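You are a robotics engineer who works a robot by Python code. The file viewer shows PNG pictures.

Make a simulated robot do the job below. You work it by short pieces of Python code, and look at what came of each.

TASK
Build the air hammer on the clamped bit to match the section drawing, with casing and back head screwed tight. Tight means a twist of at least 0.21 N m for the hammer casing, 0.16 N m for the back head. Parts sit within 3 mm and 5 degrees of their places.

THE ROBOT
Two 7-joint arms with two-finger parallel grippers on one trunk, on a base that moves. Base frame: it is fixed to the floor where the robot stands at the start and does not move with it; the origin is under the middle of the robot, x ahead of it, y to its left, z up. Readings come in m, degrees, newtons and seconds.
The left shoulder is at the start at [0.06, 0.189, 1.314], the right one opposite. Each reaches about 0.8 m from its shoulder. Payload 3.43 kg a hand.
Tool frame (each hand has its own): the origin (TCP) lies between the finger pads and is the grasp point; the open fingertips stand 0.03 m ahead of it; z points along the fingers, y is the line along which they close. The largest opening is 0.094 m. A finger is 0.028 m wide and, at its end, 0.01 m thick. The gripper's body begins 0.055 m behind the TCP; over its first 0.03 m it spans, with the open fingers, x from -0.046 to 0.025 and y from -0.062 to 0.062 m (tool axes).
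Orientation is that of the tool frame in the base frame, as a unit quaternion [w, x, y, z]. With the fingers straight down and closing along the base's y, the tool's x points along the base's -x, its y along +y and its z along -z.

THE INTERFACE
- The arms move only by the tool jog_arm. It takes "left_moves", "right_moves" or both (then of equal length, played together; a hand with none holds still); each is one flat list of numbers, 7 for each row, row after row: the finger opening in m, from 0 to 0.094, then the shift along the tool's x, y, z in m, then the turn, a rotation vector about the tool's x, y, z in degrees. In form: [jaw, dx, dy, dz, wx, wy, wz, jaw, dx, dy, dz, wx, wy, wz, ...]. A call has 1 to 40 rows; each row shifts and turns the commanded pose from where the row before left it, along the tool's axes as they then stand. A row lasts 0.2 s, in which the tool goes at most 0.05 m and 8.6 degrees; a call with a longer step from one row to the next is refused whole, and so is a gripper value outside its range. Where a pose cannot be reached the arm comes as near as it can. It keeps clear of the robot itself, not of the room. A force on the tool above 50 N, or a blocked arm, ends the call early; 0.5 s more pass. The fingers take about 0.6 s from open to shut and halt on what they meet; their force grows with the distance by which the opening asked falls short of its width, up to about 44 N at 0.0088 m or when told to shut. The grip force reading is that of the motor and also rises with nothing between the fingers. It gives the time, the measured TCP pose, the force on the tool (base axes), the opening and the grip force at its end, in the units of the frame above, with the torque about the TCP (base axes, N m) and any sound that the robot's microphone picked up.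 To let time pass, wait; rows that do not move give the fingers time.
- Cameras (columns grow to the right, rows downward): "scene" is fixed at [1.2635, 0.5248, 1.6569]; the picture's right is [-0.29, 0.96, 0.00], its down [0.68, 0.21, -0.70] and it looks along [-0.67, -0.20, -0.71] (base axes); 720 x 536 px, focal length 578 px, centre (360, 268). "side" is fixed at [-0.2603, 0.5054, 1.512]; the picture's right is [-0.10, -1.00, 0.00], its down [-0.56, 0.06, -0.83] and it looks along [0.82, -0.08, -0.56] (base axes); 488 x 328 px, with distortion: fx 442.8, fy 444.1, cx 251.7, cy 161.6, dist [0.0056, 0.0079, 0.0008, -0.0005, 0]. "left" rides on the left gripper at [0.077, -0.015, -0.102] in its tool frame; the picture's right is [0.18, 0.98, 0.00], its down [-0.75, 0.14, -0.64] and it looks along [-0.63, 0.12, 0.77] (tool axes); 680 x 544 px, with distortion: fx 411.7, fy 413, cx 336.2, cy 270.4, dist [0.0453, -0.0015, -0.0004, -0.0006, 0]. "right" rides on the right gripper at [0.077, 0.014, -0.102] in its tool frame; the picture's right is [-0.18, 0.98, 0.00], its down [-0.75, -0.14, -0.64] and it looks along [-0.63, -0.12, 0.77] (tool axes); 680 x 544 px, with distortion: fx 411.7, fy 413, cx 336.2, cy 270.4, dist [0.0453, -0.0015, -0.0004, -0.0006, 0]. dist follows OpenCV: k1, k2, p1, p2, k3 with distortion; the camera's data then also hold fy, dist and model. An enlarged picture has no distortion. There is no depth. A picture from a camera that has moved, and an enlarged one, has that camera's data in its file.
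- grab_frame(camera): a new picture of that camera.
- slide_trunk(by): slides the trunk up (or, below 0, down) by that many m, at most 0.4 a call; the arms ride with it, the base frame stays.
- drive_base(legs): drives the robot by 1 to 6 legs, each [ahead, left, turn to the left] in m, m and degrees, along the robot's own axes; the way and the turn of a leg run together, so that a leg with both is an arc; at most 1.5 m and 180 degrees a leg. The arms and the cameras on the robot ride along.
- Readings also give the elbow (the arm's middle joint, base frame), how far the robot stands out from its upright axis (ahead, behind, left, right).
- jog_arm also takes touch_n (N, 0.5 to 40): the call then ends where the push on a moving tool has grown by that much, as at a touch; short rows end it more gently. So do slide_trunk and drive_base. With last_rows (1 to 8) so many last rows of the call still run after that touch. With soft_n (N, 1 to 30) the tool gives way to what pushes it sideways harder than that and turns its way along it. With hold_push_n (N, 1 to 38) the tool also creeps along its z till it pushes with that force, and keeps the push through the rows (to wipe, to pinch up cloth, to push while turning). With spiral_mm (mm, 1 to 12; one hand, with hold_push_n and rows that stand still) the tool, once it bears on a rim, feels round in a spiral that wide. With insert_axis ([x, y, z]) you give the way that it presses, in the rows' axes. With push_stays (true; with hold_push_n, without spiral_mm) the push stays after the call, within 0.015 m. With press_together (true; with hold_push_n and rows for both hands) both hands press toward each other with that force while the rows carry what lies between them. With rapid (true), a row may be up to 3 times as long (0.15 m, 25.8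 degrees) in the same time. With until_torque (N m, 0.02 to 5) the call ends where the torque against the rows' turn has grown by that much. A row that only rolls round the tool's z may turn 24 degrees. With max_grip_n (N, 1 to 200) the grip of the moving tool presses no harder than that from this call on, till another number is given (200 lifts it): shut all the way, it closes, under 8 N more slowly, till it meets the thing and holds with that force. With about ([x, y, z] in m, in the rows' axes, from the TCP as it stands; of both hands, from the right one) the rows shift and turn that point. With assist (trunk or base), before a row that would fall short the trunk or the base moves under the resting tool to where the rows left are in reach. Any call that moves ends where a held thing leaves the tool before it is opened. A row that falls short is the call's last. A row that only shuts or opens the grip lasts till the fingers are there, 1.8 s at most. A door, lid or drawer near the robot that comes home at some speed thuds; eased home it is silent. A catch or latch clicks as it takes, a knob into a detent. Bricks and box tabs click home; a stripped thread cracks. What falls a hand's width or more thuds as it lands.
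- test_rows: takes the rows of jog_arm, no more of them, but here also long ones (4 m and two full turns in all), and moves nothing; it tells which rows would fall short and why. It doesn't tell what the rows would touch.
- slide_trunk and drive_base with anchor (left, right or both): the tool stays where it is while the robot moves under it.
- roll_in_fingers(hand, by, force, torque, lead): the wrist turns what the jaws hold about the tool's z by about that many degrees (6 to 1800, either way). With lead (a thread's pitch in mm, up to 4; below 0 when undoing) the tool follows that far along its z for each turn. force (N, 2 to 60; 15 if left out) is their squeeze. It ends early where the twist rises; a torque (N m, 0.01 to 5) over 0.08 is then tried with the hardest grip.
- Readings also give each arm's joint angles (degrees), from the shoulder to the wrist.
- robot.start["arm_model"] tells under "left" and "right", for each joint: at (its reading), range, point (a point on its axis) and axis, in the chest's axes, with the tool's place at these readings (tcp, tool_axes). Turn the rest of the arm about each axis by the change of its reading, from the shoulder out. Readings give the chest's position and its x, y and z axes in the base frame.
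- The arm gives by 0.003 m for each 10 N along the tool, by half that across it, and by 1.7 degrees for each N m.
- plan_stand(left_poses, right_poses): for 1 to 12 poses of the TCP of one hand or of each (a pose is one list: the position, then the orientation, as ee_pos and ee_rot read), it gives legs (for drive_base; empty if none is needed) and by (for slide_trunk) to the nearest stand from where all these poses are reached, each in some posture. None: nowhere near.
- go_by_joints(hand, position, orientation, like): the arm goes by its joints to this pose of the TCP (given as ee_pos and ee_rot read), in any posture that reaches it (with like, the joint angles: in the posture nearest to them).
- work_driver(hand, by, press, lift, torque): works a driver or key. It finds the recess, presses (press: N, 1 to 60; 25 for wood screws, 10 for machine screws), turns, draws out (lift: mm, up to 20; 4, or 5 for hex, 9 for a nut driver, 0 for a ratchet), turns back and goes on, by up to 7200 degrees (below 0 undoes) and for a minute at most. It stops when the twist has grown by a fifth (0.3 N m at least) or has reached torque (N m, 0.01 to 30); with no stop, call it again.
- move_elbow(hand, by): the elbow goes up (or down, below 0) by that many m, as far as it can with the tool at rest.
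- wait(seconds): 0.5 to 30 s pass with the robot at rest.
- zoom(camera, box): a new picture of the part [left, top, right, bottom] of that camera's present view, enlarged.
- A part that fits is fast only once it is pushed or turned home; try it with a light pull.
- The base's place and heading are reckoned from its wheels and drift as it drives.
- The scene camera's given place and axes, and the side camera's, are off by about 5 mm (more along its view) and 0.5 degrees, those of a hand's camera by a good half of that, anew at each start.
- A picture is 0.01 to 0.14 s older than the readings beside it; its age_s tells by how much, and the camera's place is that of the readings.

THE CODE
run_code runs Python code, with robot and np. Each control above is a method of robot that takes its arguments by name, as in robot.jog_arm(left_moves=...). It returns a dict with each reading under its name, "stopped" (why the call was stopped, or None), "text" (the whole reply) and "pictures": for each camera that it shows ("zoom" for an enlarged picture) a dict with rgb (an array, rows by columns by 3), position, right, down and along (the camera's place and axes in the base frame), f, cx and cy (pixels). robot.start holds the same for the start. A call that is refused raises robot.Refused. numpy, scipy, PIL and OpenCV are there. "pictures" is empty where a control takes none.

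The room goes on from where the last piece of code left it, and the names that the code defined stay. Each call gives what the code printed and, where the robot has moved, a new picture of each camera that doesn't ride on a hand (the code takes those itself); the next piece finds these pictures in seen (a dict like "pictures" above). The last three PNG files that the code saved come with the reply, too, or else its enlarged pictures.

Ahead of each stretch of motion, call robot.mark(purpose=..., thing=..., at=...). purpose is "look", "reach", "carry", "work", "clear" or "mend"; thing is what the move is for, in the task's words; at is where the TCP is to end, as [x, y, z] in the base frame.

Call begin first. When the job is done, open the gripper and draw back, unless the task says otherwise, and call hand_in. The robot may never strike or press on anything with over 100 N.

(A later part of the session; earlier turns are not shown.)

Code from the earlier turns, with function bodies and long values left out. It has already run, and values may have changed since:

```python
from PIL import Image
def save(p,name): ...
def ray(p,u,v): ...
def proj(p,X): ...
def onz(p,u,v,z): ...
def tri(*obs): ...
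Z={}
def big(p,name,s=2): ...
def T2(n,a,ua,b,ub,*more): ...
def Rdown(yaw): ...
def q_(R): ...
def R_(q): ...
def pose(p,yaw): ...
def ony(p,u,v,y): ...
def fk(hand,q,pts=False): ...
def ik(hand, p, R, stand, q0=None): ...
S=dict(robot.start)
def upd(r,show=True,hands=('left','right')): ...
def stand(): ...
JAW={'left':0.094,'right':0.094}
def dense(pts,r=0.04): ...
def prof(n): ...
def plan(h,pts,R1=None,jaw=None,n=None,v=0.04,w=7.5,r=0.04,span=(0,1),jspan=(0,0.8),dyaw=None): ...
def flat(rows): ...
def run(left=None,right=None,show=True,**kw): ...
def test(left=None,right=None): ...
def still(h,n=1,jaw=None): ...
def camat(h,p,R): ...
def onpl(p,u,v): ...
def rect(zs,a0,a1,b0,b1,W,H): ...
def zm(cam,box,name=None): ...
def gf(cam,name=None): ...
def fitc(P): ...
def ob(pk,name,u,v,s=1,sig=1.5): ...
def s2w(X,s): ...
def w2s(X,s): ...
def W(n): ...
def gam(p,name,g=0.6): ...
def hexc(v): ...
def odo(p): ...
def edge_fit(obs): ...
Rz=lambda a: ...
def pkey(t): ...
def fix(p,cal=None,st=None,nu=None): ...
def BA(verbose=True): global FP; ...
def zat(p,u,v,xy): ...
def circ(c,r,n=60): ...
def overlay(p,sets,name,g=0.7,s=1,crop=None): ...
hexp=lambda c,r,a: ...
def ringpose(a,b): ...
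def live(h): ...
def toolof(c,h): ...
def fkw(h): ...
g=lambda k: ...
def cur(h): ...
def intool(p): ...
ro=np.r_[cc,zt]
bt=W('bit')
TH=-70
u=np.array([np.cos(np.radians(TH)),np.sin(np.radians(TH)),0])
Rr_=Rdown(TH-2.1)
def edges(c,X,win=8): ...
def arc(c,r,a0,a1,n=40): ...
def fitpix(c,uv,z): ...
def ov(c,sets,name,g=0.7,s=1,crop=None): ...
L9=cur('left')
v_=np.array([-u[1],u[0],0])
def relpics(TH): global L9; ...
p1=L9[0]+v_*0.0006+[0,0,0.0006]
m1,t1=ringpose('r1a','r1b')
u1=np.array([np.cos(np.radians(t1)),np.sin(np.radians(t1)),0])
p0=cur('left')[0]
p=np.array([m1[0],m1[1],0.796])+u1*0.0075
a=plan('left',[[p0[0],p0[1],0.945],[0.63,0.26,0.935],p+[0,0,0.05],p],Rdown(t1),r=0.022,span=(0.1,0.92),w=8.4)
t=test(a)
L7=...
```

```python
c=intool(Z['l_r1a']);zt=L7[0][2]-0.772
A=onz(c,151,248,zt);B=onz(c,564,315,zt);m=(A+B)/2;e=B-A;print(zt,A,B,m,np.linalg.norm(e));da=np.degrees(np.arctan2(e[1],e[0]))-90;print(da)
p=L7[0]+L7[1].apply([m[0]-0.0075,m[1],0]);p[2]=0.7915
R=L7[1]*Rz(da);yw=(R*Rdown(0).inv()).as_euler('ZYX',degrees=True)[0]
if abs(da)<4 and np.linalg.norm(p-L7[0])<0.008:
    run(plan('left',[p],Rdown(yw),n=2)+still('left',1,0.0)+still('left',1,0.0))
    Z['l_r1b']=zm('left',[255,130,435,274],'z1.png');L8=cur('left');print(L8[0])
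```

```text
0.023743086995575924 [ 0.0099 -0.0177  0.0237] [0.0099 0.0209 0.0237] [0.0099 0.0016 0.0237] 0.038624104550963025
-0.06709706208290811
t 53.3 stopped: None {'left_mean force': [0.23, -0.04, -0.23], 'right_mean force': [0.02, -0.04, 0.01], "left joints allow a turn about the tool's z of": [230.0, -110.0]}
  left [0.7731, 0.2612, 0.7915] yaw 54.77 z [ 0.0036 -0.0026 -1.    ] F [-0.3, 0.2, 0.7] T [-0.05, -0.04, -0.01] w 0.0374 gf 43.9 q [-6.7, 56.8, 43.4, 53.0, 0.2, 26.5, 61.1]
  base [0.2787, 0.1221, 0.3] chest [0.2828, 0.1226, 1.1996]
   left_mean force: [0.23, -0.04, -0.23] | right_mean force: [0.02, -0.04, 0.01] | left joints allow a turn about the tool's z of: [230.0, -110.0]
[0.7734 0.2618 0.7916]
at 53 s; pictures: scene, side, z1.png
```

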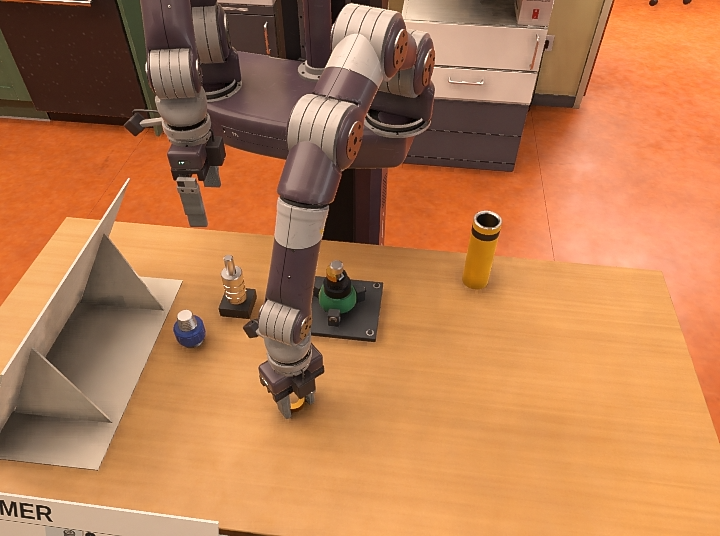

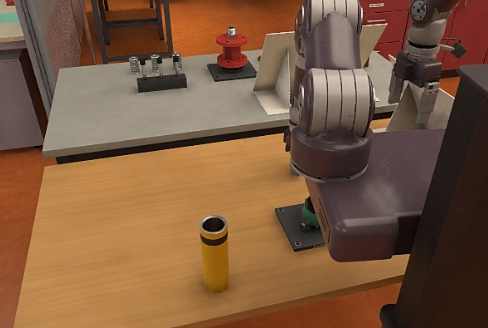

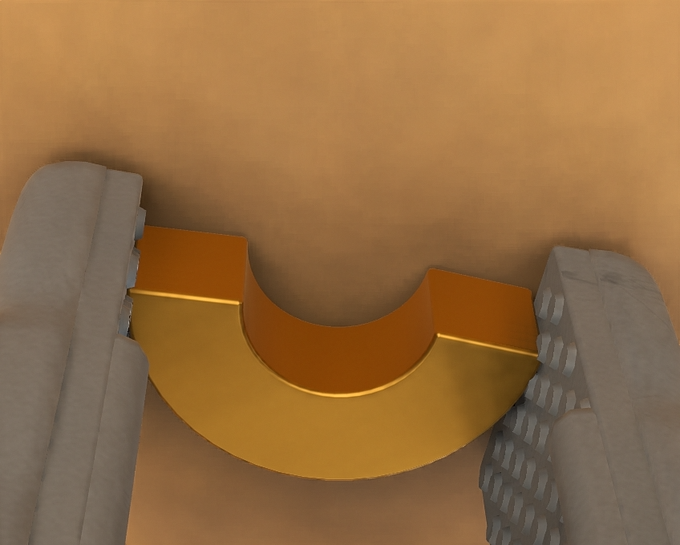

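```python
c=intool(Z['l_r1b']);zt=0.0192
cc,rr,ee=fitc([onz(c,*uv,zt) for uv in [(127,290),(148,374),(200,435),(260,469),(330,481),(400,471),(460,445),(510,402),(539,356)]])
A=onz(c,127,290,zt);B=onz(c,539,356,zt);e=B-A;da=np.degrees(np.arctan2(e[1],e[0]))-90;print(cc,rr,ee,(A+B)/2,da)
ro=np.r_[cc,zt]
TH=110;u=np.array([np.cos(np.radians(TH)),np.sin(np.radians(TH)),0]);v_=np.array([-u[1],u[0],0])
Rr_=Rdown(TH+da)
p=np.array([bt[0],bt[1],0.8595+0.012+0.005])+u*0.015-Rr_.apply(ro);print(p)
a=plan('left',[L8[0]+[-0.003,0,0.05],[0.62,0.29,0.94],p+[0.005,0,0.05],p],Rr_,r=0.03,v=0.033,span=(0.1,0.8))
t=test(a)
if 'every row' in t['text']:
    robot.mark(purpose='carry',thing='second half ring',at=(p-u*0.011-[0,0,0.005]).tolist())
    run(a)
    relpics(TH);Z['sc_a']=zm('scene',[277,235,397,325]);gam(Z['sc_a'],'z3.png')
```

```text
[ 0.0089 -0.0003] 0.01883283829503383 0.0001739919431541538 [ 0.0079 -0.0003  0.0192] 0.028101873547257128
[0.5329 0.2817 0.8957]
test: every row is in reach
t 56.4 stopped: None {"left joints allow a turn about the tool's z of": [80.0, -200.0]}
  left [0.5315, 0.2803, 0.8971] yaw 109.95 z [-0.0016  0.0011 -1.    ] F [0.5, 0.2, -1.1] T [0.01, 0.01, -0.02] w 0.0374 gf 44.4 q [-9.3, -0.3, 72.2, 108.1, 2.6, 0.1, 116.5]
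  base [0.2787, 0.1221, 0.3] chest [0.2804, 0.1218, 1.1977]
   left joints allow a turn about the tool's z of: [80.0, -200.0]
[0.5311 0.2814 0.8967] [0.5344 0.2732 0.8775] [-0.007   0.0138 -0.0097]
at 56 s; pictures: scene, side, z1.png, z2.png, z3.png
```

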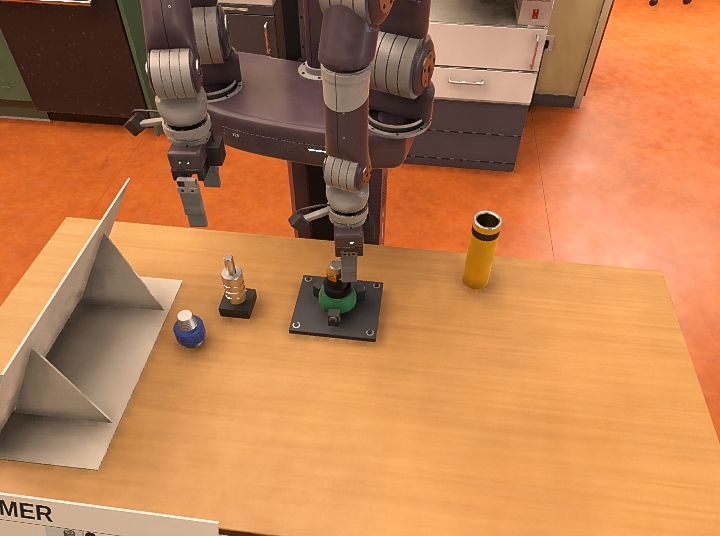

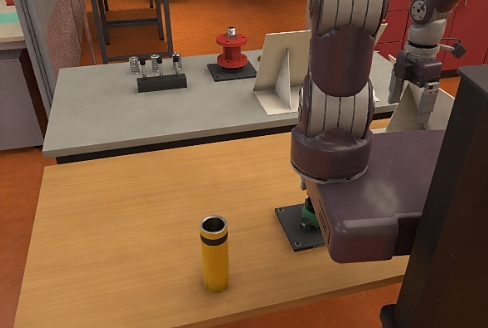

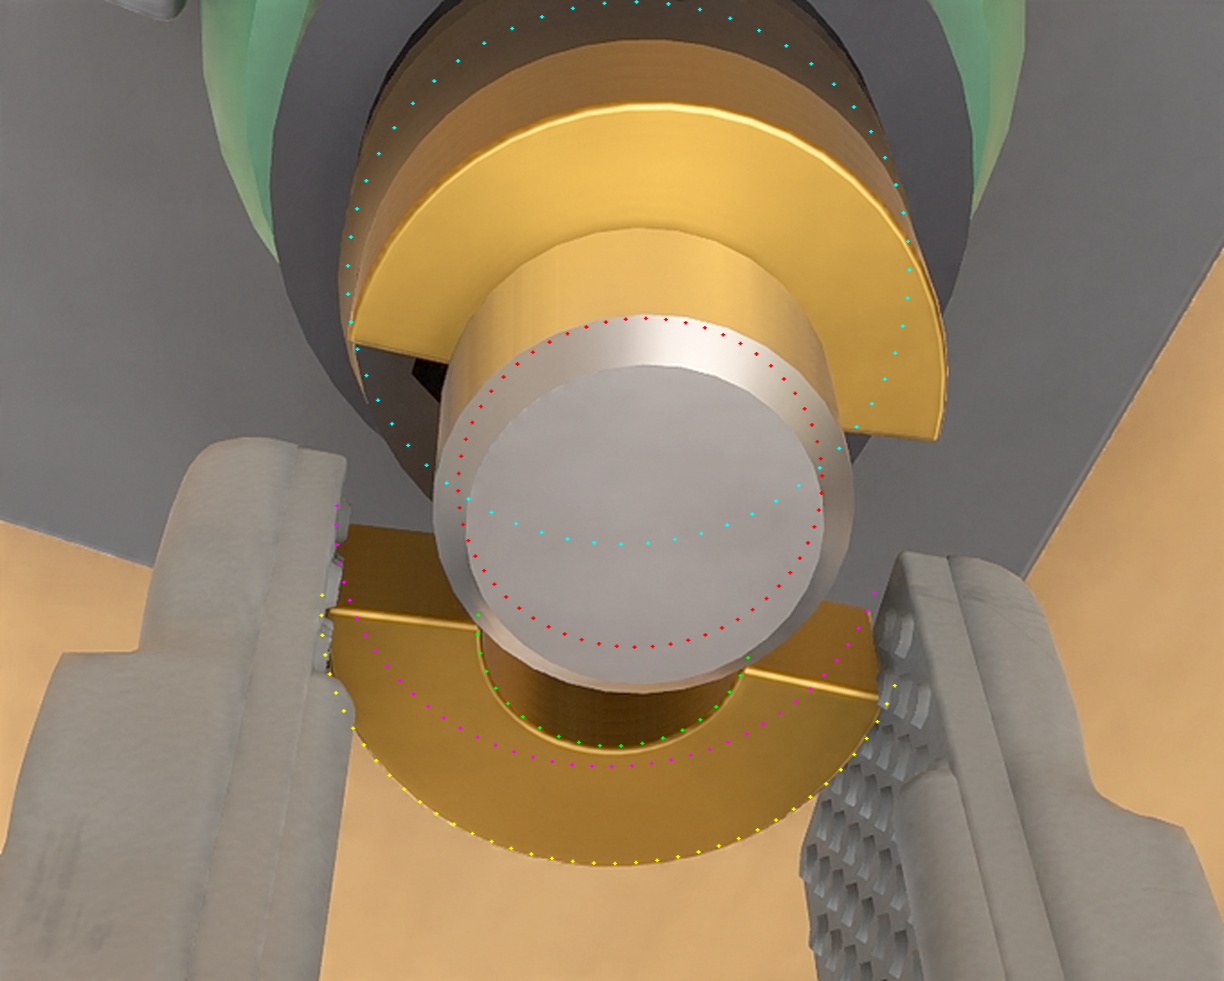

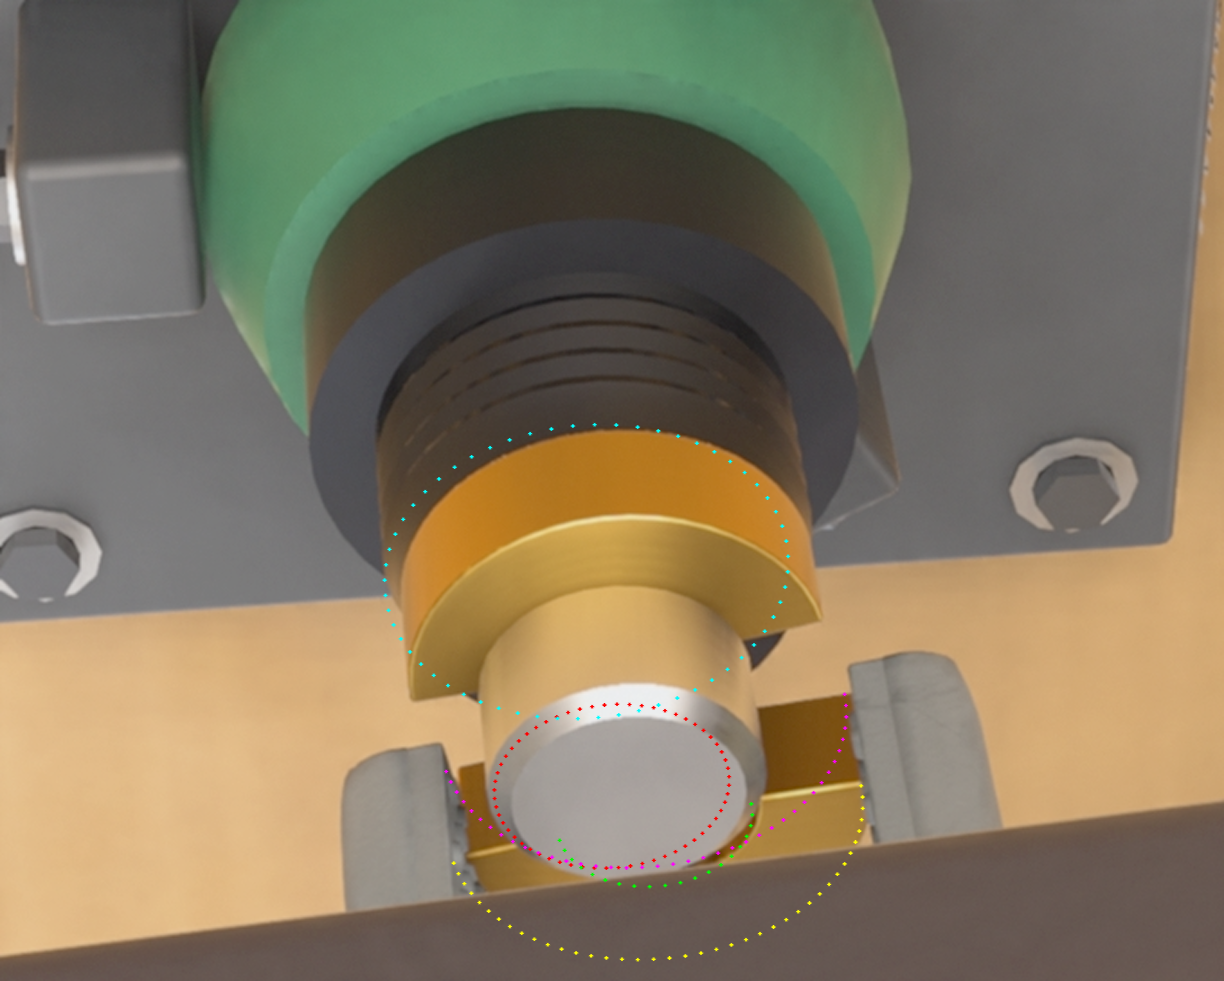

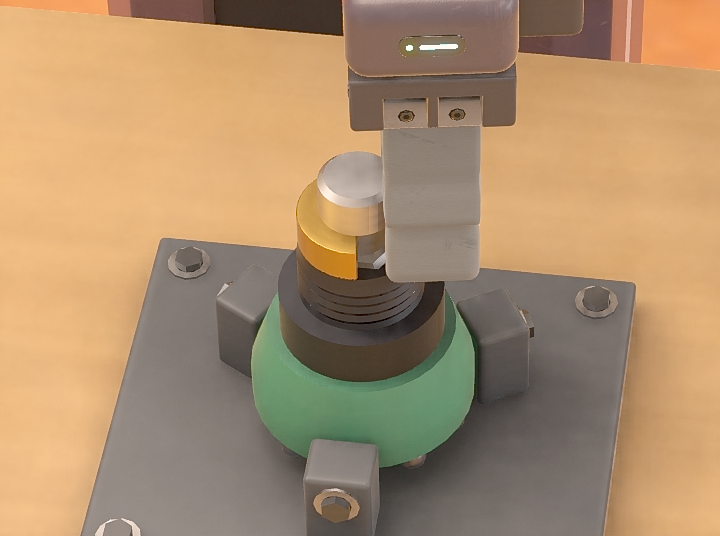

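```python
p1=L9[0]-u*0.0015-v_*0.0012-[0,0,0.003]
a=plan('left',[p1],Rr_,n=2)+[[0,0,0,0.001,0,0,0]]*4
run(a,touch_n=3)
L9=cur('left');print(L9[0])
if S['left_force'][2]>0.6 or S['stopped']:
    p1=L9[0]+[0,0,0.0004 if S['left_force'][2]>1.5 else 0]
    run(plan('left',[p1-u*0.0015,p1-u*0.0062],r=0.0005,v=0.002),touch_n=4)
relpics(TH);Z['sc_a']=zm('scene',[277,235,397,325]);gam(Z['sc_a'],'z3.png')
```

```text
t 57.9 stopped: stopped in row 5 (left hand): the force on the tool changed by as much as was asked; the commanded pose now lies on the row's line, as far along as the tool got {"left joints allow a turn about the tool's z of": [360.0, -210.0], 'stopped in row 5 (left hand)': "the force on the tool changed by as much as was asked; the commanded pose now lies on the row's line, as far along as the tool got"}
  left [0.5352, 0.281, 0.8918] yaw 109.95 z [-0.0016  0.0011 -1.    ] F [-0.1, -0.4, -0.3] T [0.01, -0.04, -0.02] w 0.0374 gf 43.5 q [-9.1, 8.7, 64.9, 111.2, -0.3, -4.6, 119.2]
  base [0.2787, 0.1221, 0.3] chest [0.2809, 0.1246, 1.2018]
   left joints allow a turn about the tool's z of: [360.0, -210.0] | stopped in row 5 (left hand): the force on the tool changed by as much as was asked; the commanded pose now lies on the row's line, as far along as the tool got
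[0.5345 0.2812 0.8918]
t 59.1 stopped: None {"left joints allow a turn about the tool's z of": [360.0, -210.0]}
  left [0.5381, 0.2748, 0.8919] yaw 109.95 z [-0.0016  0.0011 -1.    ] F [-0.1, 0.1, -0.5] T [-0.07, 0.01, -0.01] w 0.0374 gf 43.9 q [-10.5, 10.0, 64.0, 110.8, -0.5, -4.7, 120.8]
  base [0.2787, 0.1221, 0.3] chest [0.2806, 0.123, 1.2039]
   left joints allow a turn about the tool's z of: [360.0, -210.0]
[0.5374 0.2749 0.8919] [0.5408 0.2666 0.8727] [-0.0006  0.0073 -0.0144]
at 59 s; pictures: scene, side, z1.png, z2.png, z3.png
```

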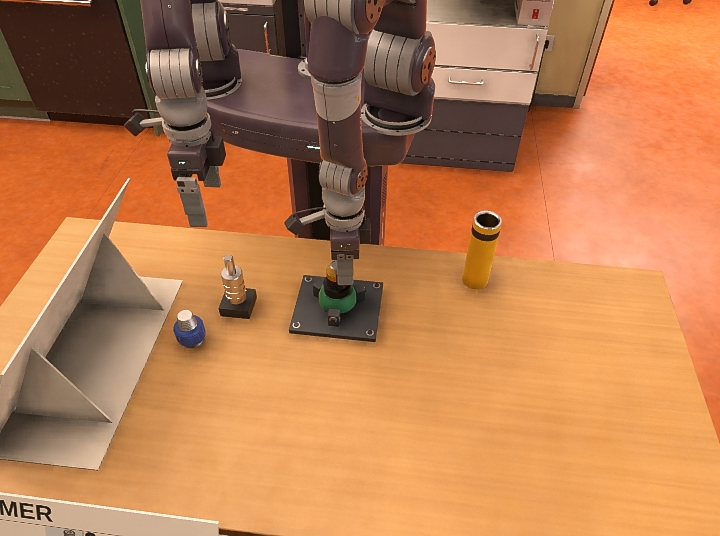

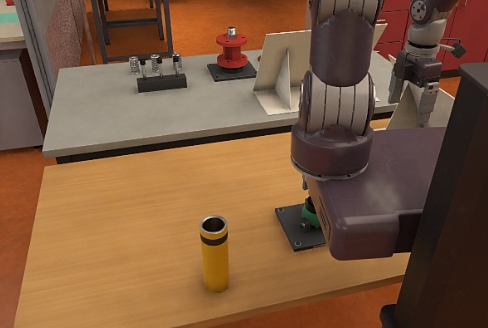

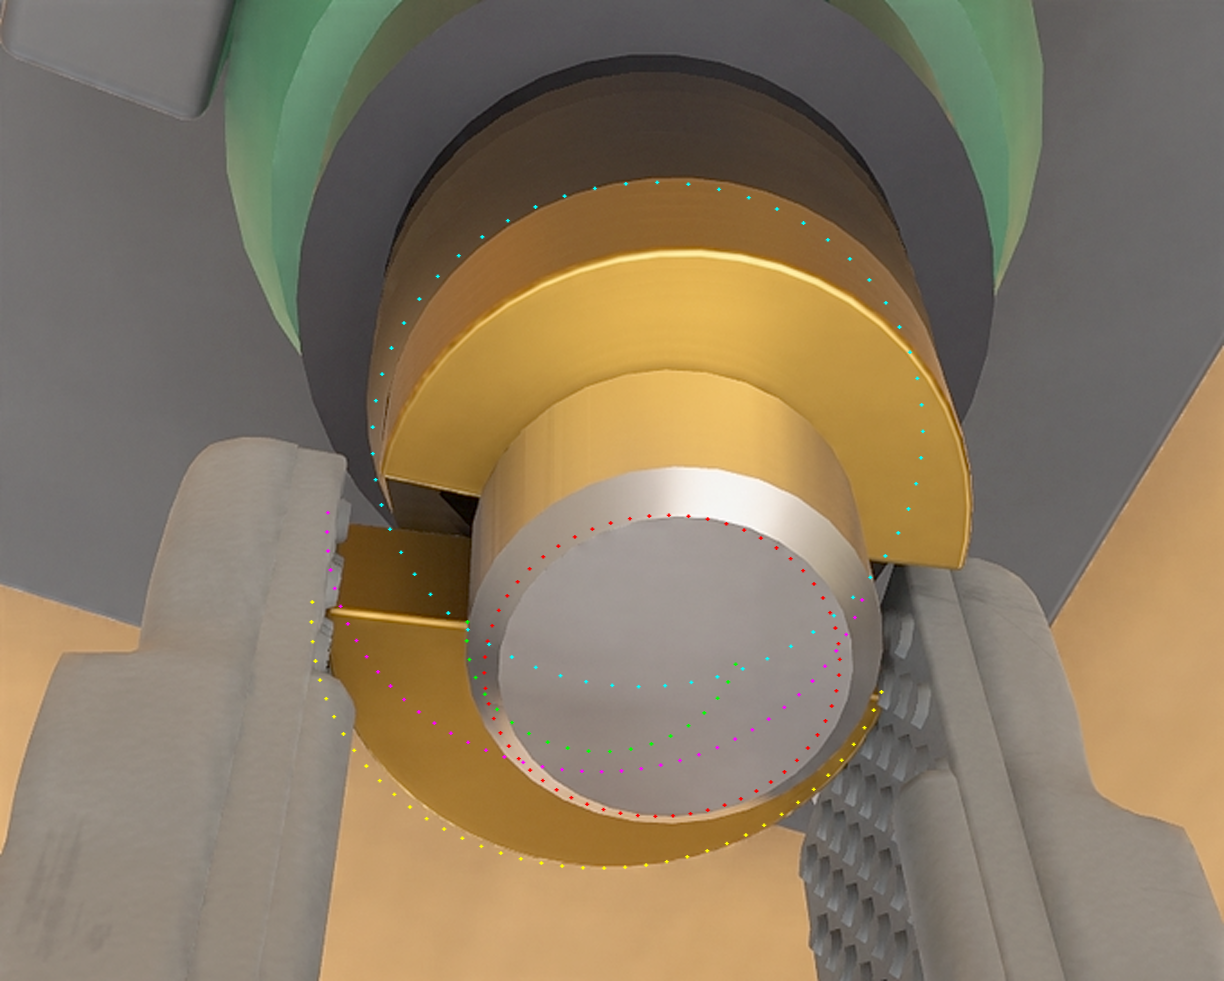

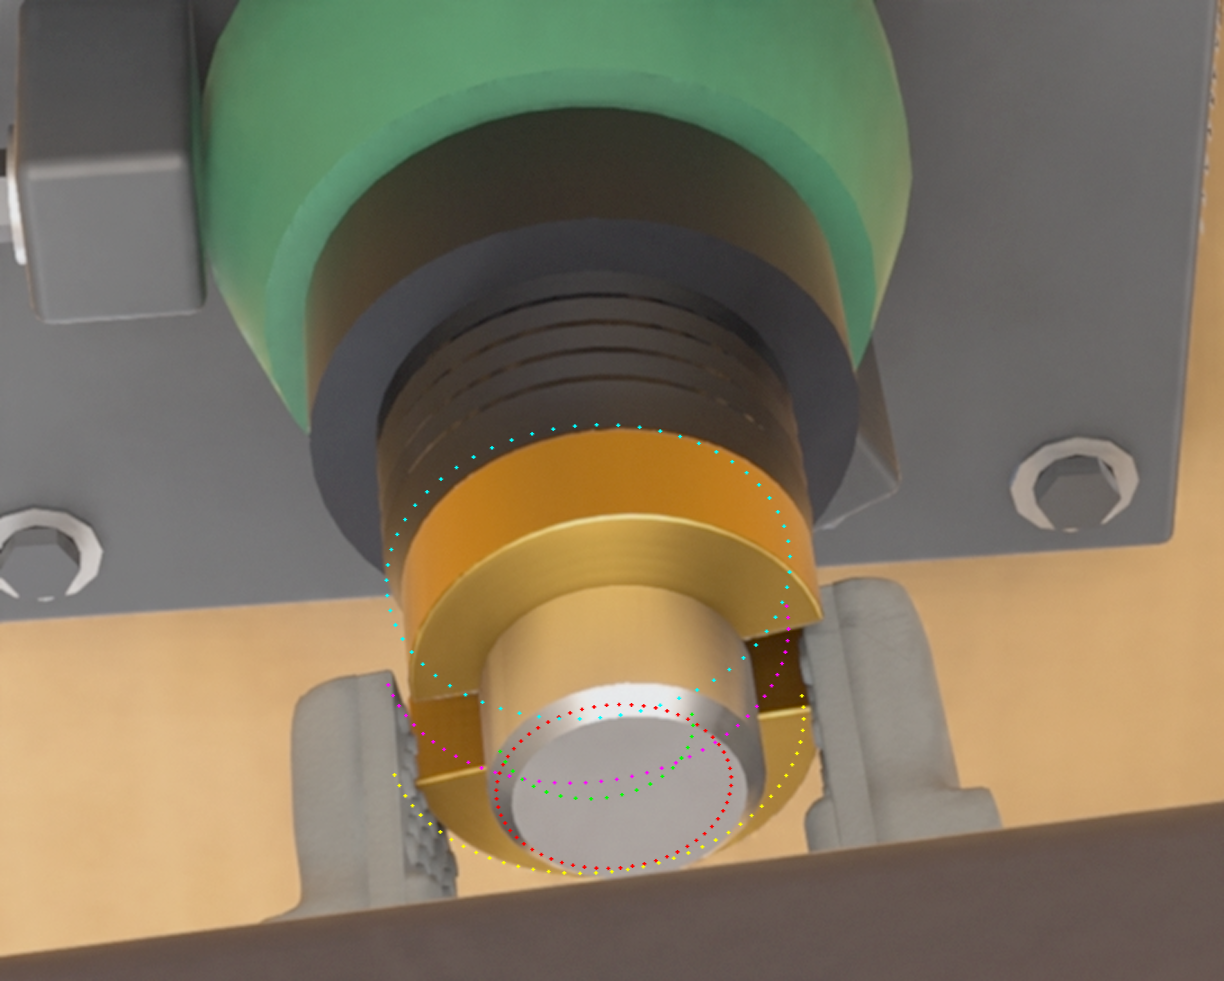

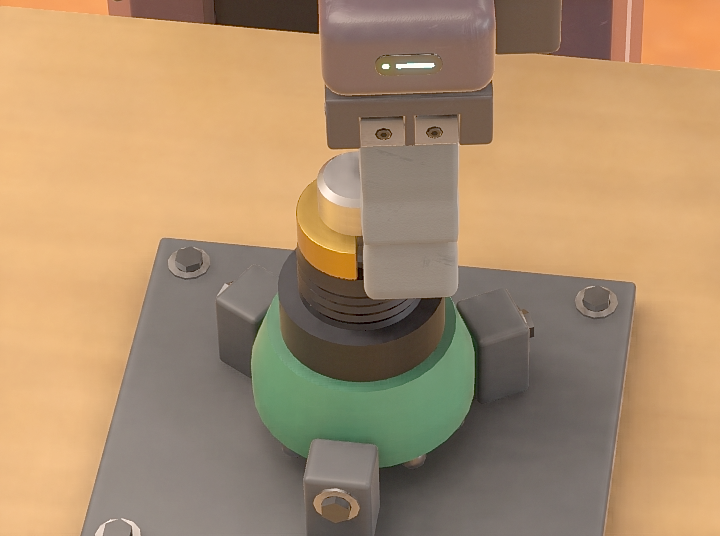

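```python
p1=L9[0]+v_*0.0016-u*0.0016
run(plan('left',[p1],n=2),touch_n=4)
Z['sc_a']=zm('scene',[277,235,397,325]);gam(Z['sc_a'],'z2.png')
robot.mark(purpose='work',thing='2 half rings',at=[bt[0],bt[1],0.892])
JAW['left']=0.068
a=plan('left',[[0.5418,0.2592,0.8925]],Rdown(20),span=(0.2,1),w=8.5)
# reach the axis early in the turn
p0,R0=cur('left');pe=np.array([0.5418,0.2592,0.8925]);rows=still('left',1,0.068);pp,Rp=p0,R0
for f,ang in [(0.35,0),(0.75,-4),(1,-12),(1,-28),(1,-48),(1,-68),(1,-82),(1,-90)]:
    p=p0+(pe-p0)*f;R=R0*Rz(-ang)
    rows.append([0.068,*map(float,Rp.inv().apply(p-pp)),0,0,float(np.degrees((Rp.inv()*R).as_rotvec())[2])]);pp,Rp=p,R
t=test(rows)
if 'every row' in t['text']:
    run(rows)
    L9=cur('left');Z['l_a']=zm('left',[225,125,465,320]);print(L9[0])
    ov(odo(Z['l_a']),[circ(bt,0.0105),circ([bt[0],bt[1],0.8715],0.0192)],'z1.png',s=1.5)
    Z['sc_a']=zm('scene',[277,235,397,325]);gam(Z['sc_a'],'z3.png')
```

```text
t 59.8 stopped: None {"left joints allow a turn about the tool's z of": [360.0, -210.0]}
  left [0.5367, 0.2735, 0.8928] yaw 109.95 z [-0.0016  0.0011 -1.    ] F [-0.1, 0.3, -0.4] T [0.01, -0.03, 0.0] w 0.0374 gf 43.9 q [-11.2, 10.0, 64.1, 110.9, -0.5, -4.9, 121.5]
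  base [0.2787, 0.1221, 0.3] chest [0.2807, 0.123, 1.2039]
   left joints allow a turn about the tool's z of: [360.0, -210.0]
test: every row is in reach
t 62.3 stopped: None {"left joints allow a turn about the tool's z of": [360.0, -300.0]}
  left [0.5427, 0.2586, 0.8925] yaw 19.92 z [-0.0036 -0.0027 -1.    ] F [-0.4, -0.1, 0.7] T [-0.02, -0.02, 0.0] w 0.0687 gf 0.0 q [-14.7, 14.2, 59.5, 111.8, -2.1, -5.3, 36.7]
  base [0.2787, 0.1221, 0.3] chest [0.2802, 0.1224, 1.2043]
   left joints allow a turn about the tool's z of: [360.0, -300.0]
[0.5426 0.2583 0.8923]
at 62 s; pictures: scene, side, z2.png, z1.png, z3.png
```

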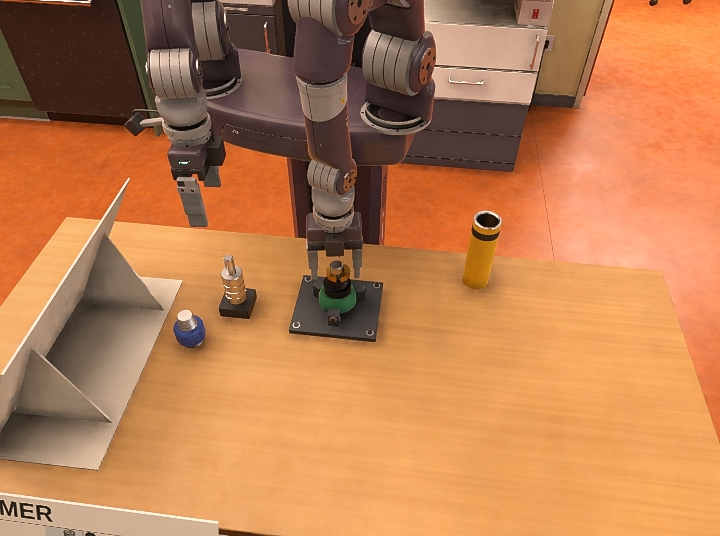

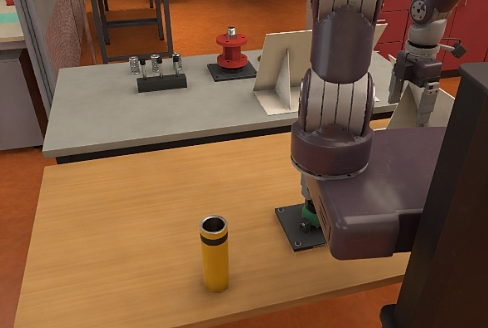

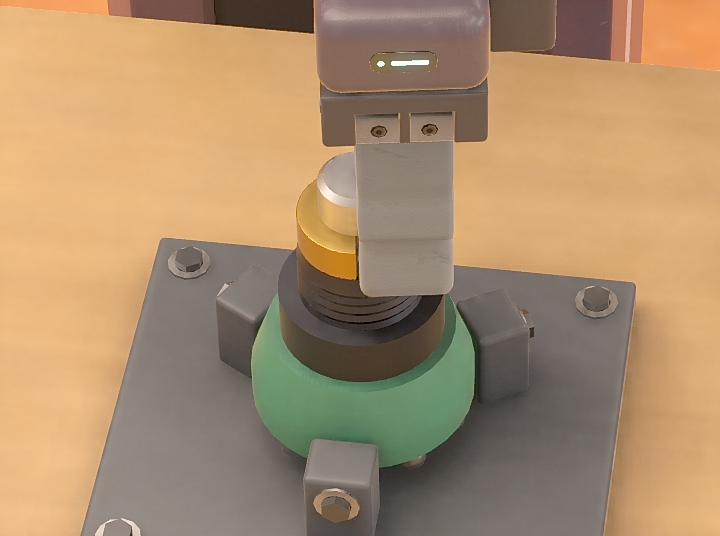

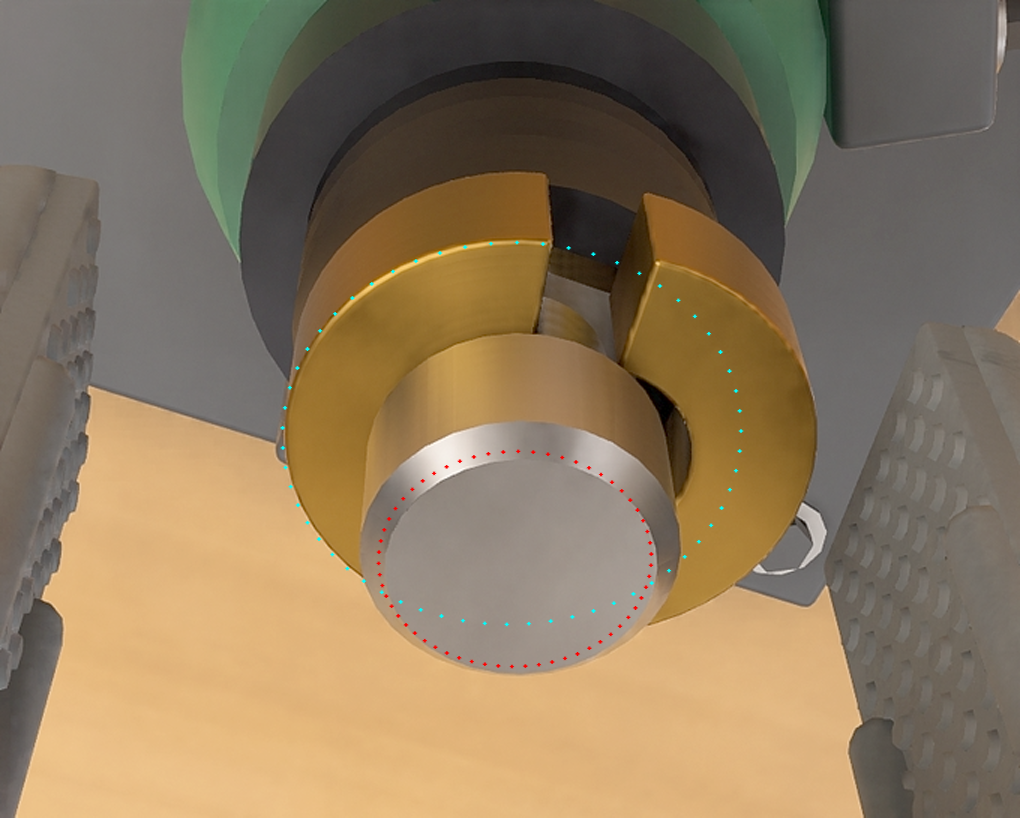

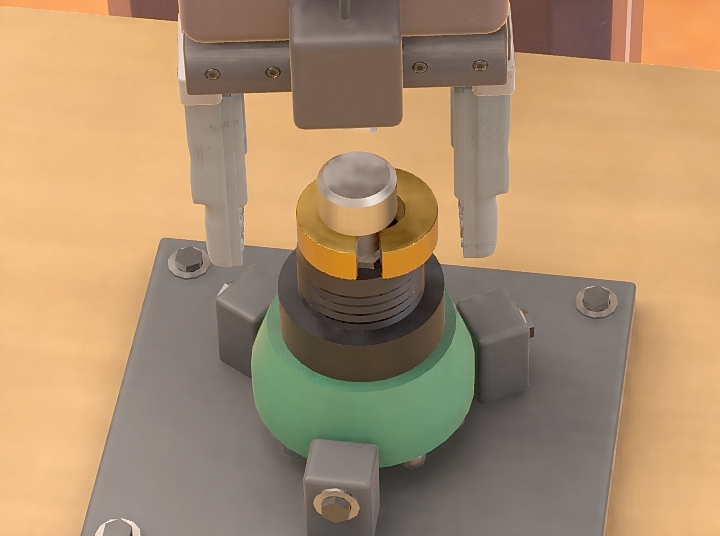

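```python
rows=[[0.058,0,0.0014,0,0,0,0],[0.051,0,0.0007,0,0,0,0]]+[[j,0,0,0,0,0,0] for j in (0.045,0.0395,0.0355,0.0355)]
run(rows)
L9=cur('left');Z['l_a']=zm('left',[225,125,465,320]);print(L9[0])
ov(odo(Z['l_a']),[circ(bt,0.0105),circ([bt[0],bt[1],0.8715],0.0192)],'z1.png',s=1.5)
Z['sc_a']=zm('scene',[277,235,397,325]);gam(Z['sc_a'],'z3.png')
```

```text
t 63.9 stopped: None {'left_mean force': [0.78, 1.13, 1.27], 'right_mean force': [-0.03, -0.04, -0.28], "left joints allow a turn about the tool's z of": [360.0, -300.0]}
  left [0.5423, 0.2589, 0.8928] yaw 19.92 z [ 0.0039  0.0007 -1.    ] F [2.3, 2.7, 1.9] T [0.08, -0.03, 0.01] w 0.0377 gf 9.3 q [-14.5, 13.6, 60.0, 111.9, 0.8, -5.7, 33.6]
  base [0.2787, 0.1221, 0.3] chest [0.2804, 0.1227, 1.2043]
   left_mean force: [0.78, 1.13, 1.27] | right_mean force: [-0.03, -0.04, -0.28] | left joints allow a turn about the tool's z of: [360.0, -300.0]
[0.5417 0.2601 0.8923]
at 64 s; pictures: scene, side, z1.png, z3.png
```

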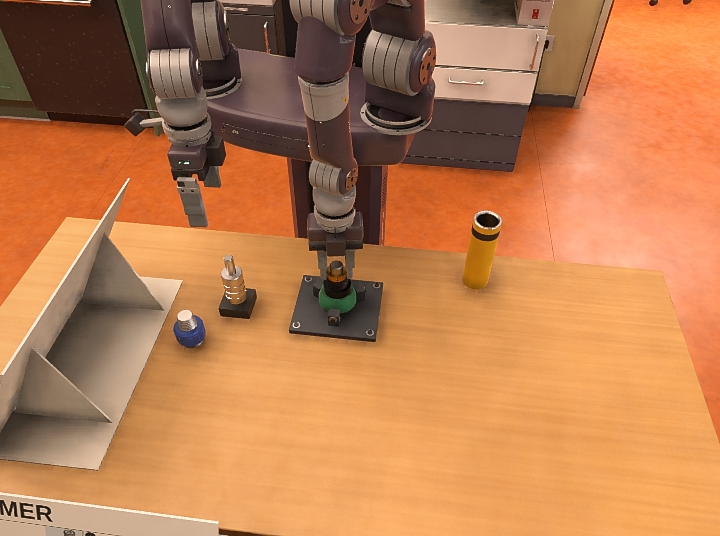

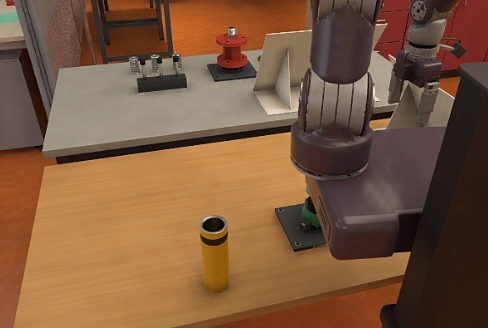

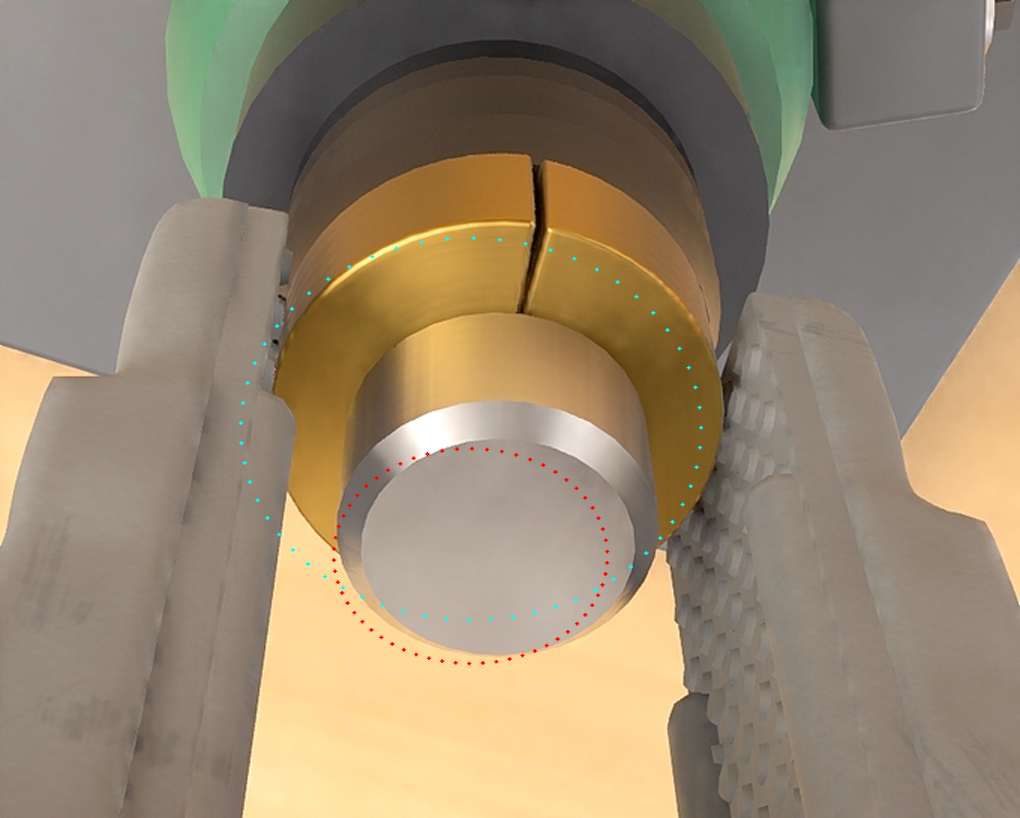

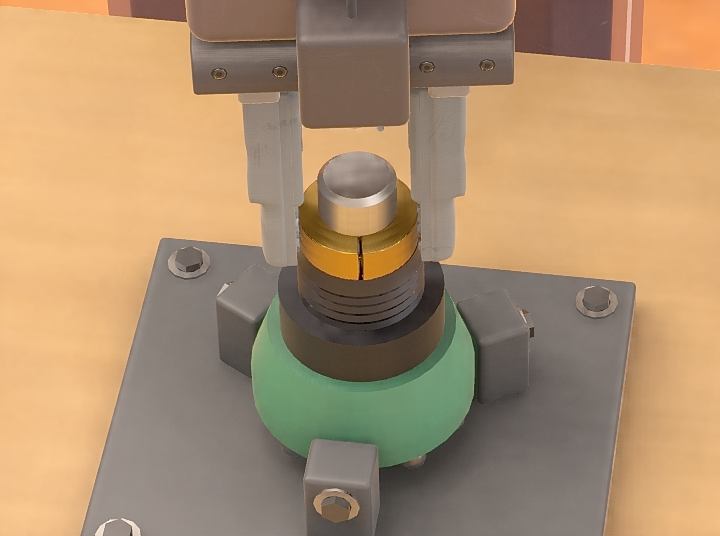

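```python
for dx in [0,0.03,0.06]:
    p0,R0=cur('left');d=R0.inv().apply([dx,0,1.0-p0[2]])
    rows=[[0.07,*map(float,d),0,0,-40],[0.07,0,0,0,0,0,-85]]+[[0.07,0,0,0,0,0,20]]*16
    print(dx);test(rows)
cs=W('cas');hd=W('head');ps=W('pis')
for st in [(0.22,0.123,0,1.2),(0.22,0.123,0,1.29)]:
    print(st)
    for h,p,y in [('left',[cs[0],cs[1],0.915],140),('left',[bt[0],bt[1],1.0],0),('left',[bt[0],bt[1],1.07],0),('right',[ps[0],ps[1],0.915],105),('right',[hd[0],hd[1],0.81],105),('right',[bt[0],bt[1],1.04],105),('right',[bt[0],bt[1],1.18],105)]:
        print(h,np.round(p,3),*ik(h,p,Rdown(y),st))
```

```text
0
test: every row is in reach
0.03
test: every row is in reach
0.06
test: every row is in reach
(0.22, 0.123, 0, 1.2)
left [0.379 0.512 0.915] [ 63.6  11.6  54.1 114.5  59.6  -0.   16.8] 0.0
left [0.541 0.259 1.   ] [-10.9  13.2  25.9 125.7   0.3  15.3  10.6] 0.0
left [0.541 0.259 1.07 ] [-10.9   4.   18.4 128.    0.2  29.7  10.8] 0.0
right [0.595 0.066 0.915] [-22.8  35.1  26.6 105.   -0.2  13.4 -82. ] 0.0
right [0.699 0.018 0.81 ] [-11.5  64.1  17.8  78.3  -0.2  19.8 -93.3] 0.0
right [0.541 0.259 1.04 ] [-51.2  30.8  13.3  95.1  -0.   40.9 -53.8] 0.0
right [0.541 0.259 1.18 ] [-51.2  27.3 -12.3 105.8  -0.   54.  -53.8] 17.5
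(0.22, 0.123, 0, 1.29)
left [0.379 0.512 0.915] [ 63.6  40.   45.8 109.6   0.1 -15.2  76.3] 0.0
left [0.541 0.259 1.   ] [-11.   28.6  32.9 118.3  26.9   0.2 -15.9] 0.0
left [0.541 0.259 1.07 ] [-10.9  16.2  27.9 124.4   0.4  11.5  10.5] 0.0
right [0.595 0.066 0.915] [-22.8  51.4  27.3  96.6  -0.6   4.8 -81.6] 0.0
right [0.699 0.018 0.81 ] [-11.5  82.1  14.   65.7  -0.2  18.3 -93.3] 0.0
right [0.541 0.259 1.04 ] [-51.2  40.9  17.5  92.4  -0.   29.2 -53.8] 0.0
right [0.541 0.259 1.18 ] [-51.2  26.6  10.4  94.6  -0.   48.5 -53.8] 0.0
at 64 s; pictures: scene, side
```

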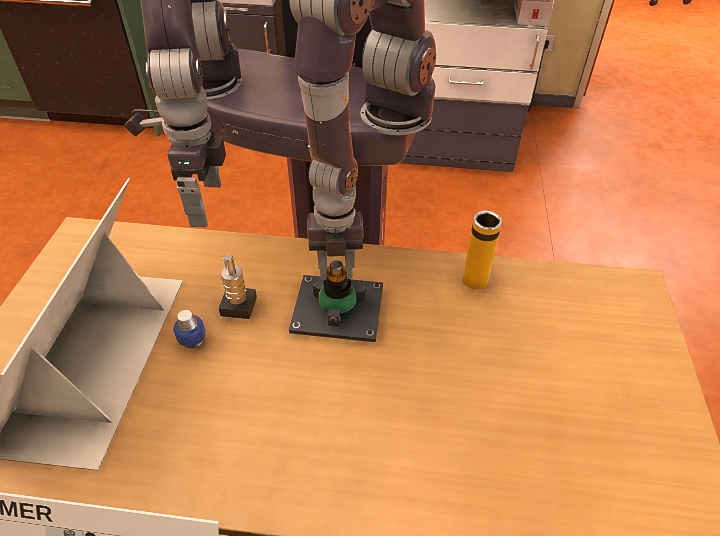

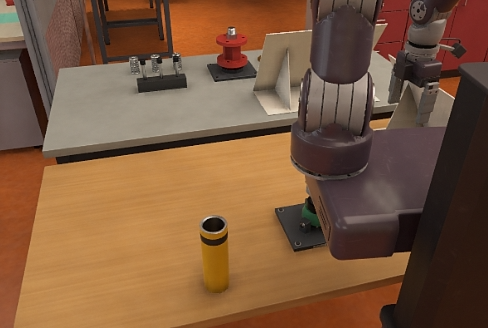

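```python
for dx,z in [(-0.01,1.0),(0,0.985),(0,1.02),(-0.005,0.992)]:
    p0,R0=cur('left');d=R0.inv().apply([dx,0,z-p0[2]])
    rows=[[0.07,*map(float,d),0,0,-40],[0.07,0,0,0,0,0,-85]]+[[0.07,0,0,0,0,0,20]]*16
    print(dx,z);test(rows)
p0=cur('left')[0]
JAW['left']=0.052
p=np.array([cs[0],cs[1],0.975])
a=plan('left',[[p0[0],p0[1],0.955],[0.565,0.35,0.99],[0.50,0.49,1.01],p+[0,0,0.025],p],Rdown(145),jaw=0.08,r=0.03,span=(0.06,0.95),w=8.3,jspan=(0.1,0.8))
print(len(a));t=test(a)
if 'every row' in t['text']:
    robot.mark(purpose='clear',thing='2 half rings',at=[p0[0],p0[1],0.94])
    run(still('left',1,0.052),show=False)
    robot.mark(purpose='reach',thing='casing',at=[cs[0],cs[1],0.92])
    run(a)
    Z['l_cas1']=zm('left',[235,85,455,265]);L9=cur('left')
    ov(odo(Z['l_cas1']),[circ(cs,0.0262),circ(cs,0.0228)],'z1.png',s=1.5)
    Z['sc_a']=zm('scene',[277,245,397,335]);Z['r_a']=zm('right',[325,240,439,331])
    Image.fromarray(np.hstack([Z['sc_a']['rgb'],Z['r_a']['rgb'][:536]])).save('z2.png')
```

```text
-0.01 1.0
test: left hand would fall short: row 10, 11, 12, 13, 14, 15, 16, 17, 18 (row 10: the arm would meet the robot's body; short by 0.0 m and 16.0 degrees; another posture of the arm reaches the last pose; with assist the robot looks for a place from which the rows are in reach)
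0 0.985
test: left hand would fall short: row 9, 10, 11, 12, 13, 14, 15, 16, 17, 18 (row 9: the arm would meet the robot's body; short by 0.0 m and 3.0 degrees; another posture of the arm reaches the last pose; with assist the robot looks for a place from which the rows are in reach)
0 1.02
test: every row is in reach
-0.005 0.992
test: left hand would fall short: row 10, 11, 12, 13, 14, 15, 16, 17, 18 (row 10: the arm would meet the robot's body; short by 0.0 m and 21.0 degrees; another posture of the arm reaches the last pose; with assist the robot looks for a place from which the rows are in reach)
19
test: every row is in reach
t 69.2 stopped: None {"left joints allow a turn about the tool's z of": [360.0, -270.0]}
  left [0.3781, 0.512, 0.9759] yaw 145.09 z [ 0.0019 -0.0006 -1.    ] F [0.5, 0.2, -0.4] T [-0.01, 0.0, -0.01] w 0.0794 gf 0.1 q [78.9, 1.8, 43.4, 129.1, 0.1, 5.6, 66.0]
  base [0.2787, 0.1221, 0.3] chest [0.28, 0.1237, 1.2008]
   left joints allow a turn about the tool's z of: [360.0, -270.0]
at 69 s; pictures: scene, side, z1.png, z2.png
```

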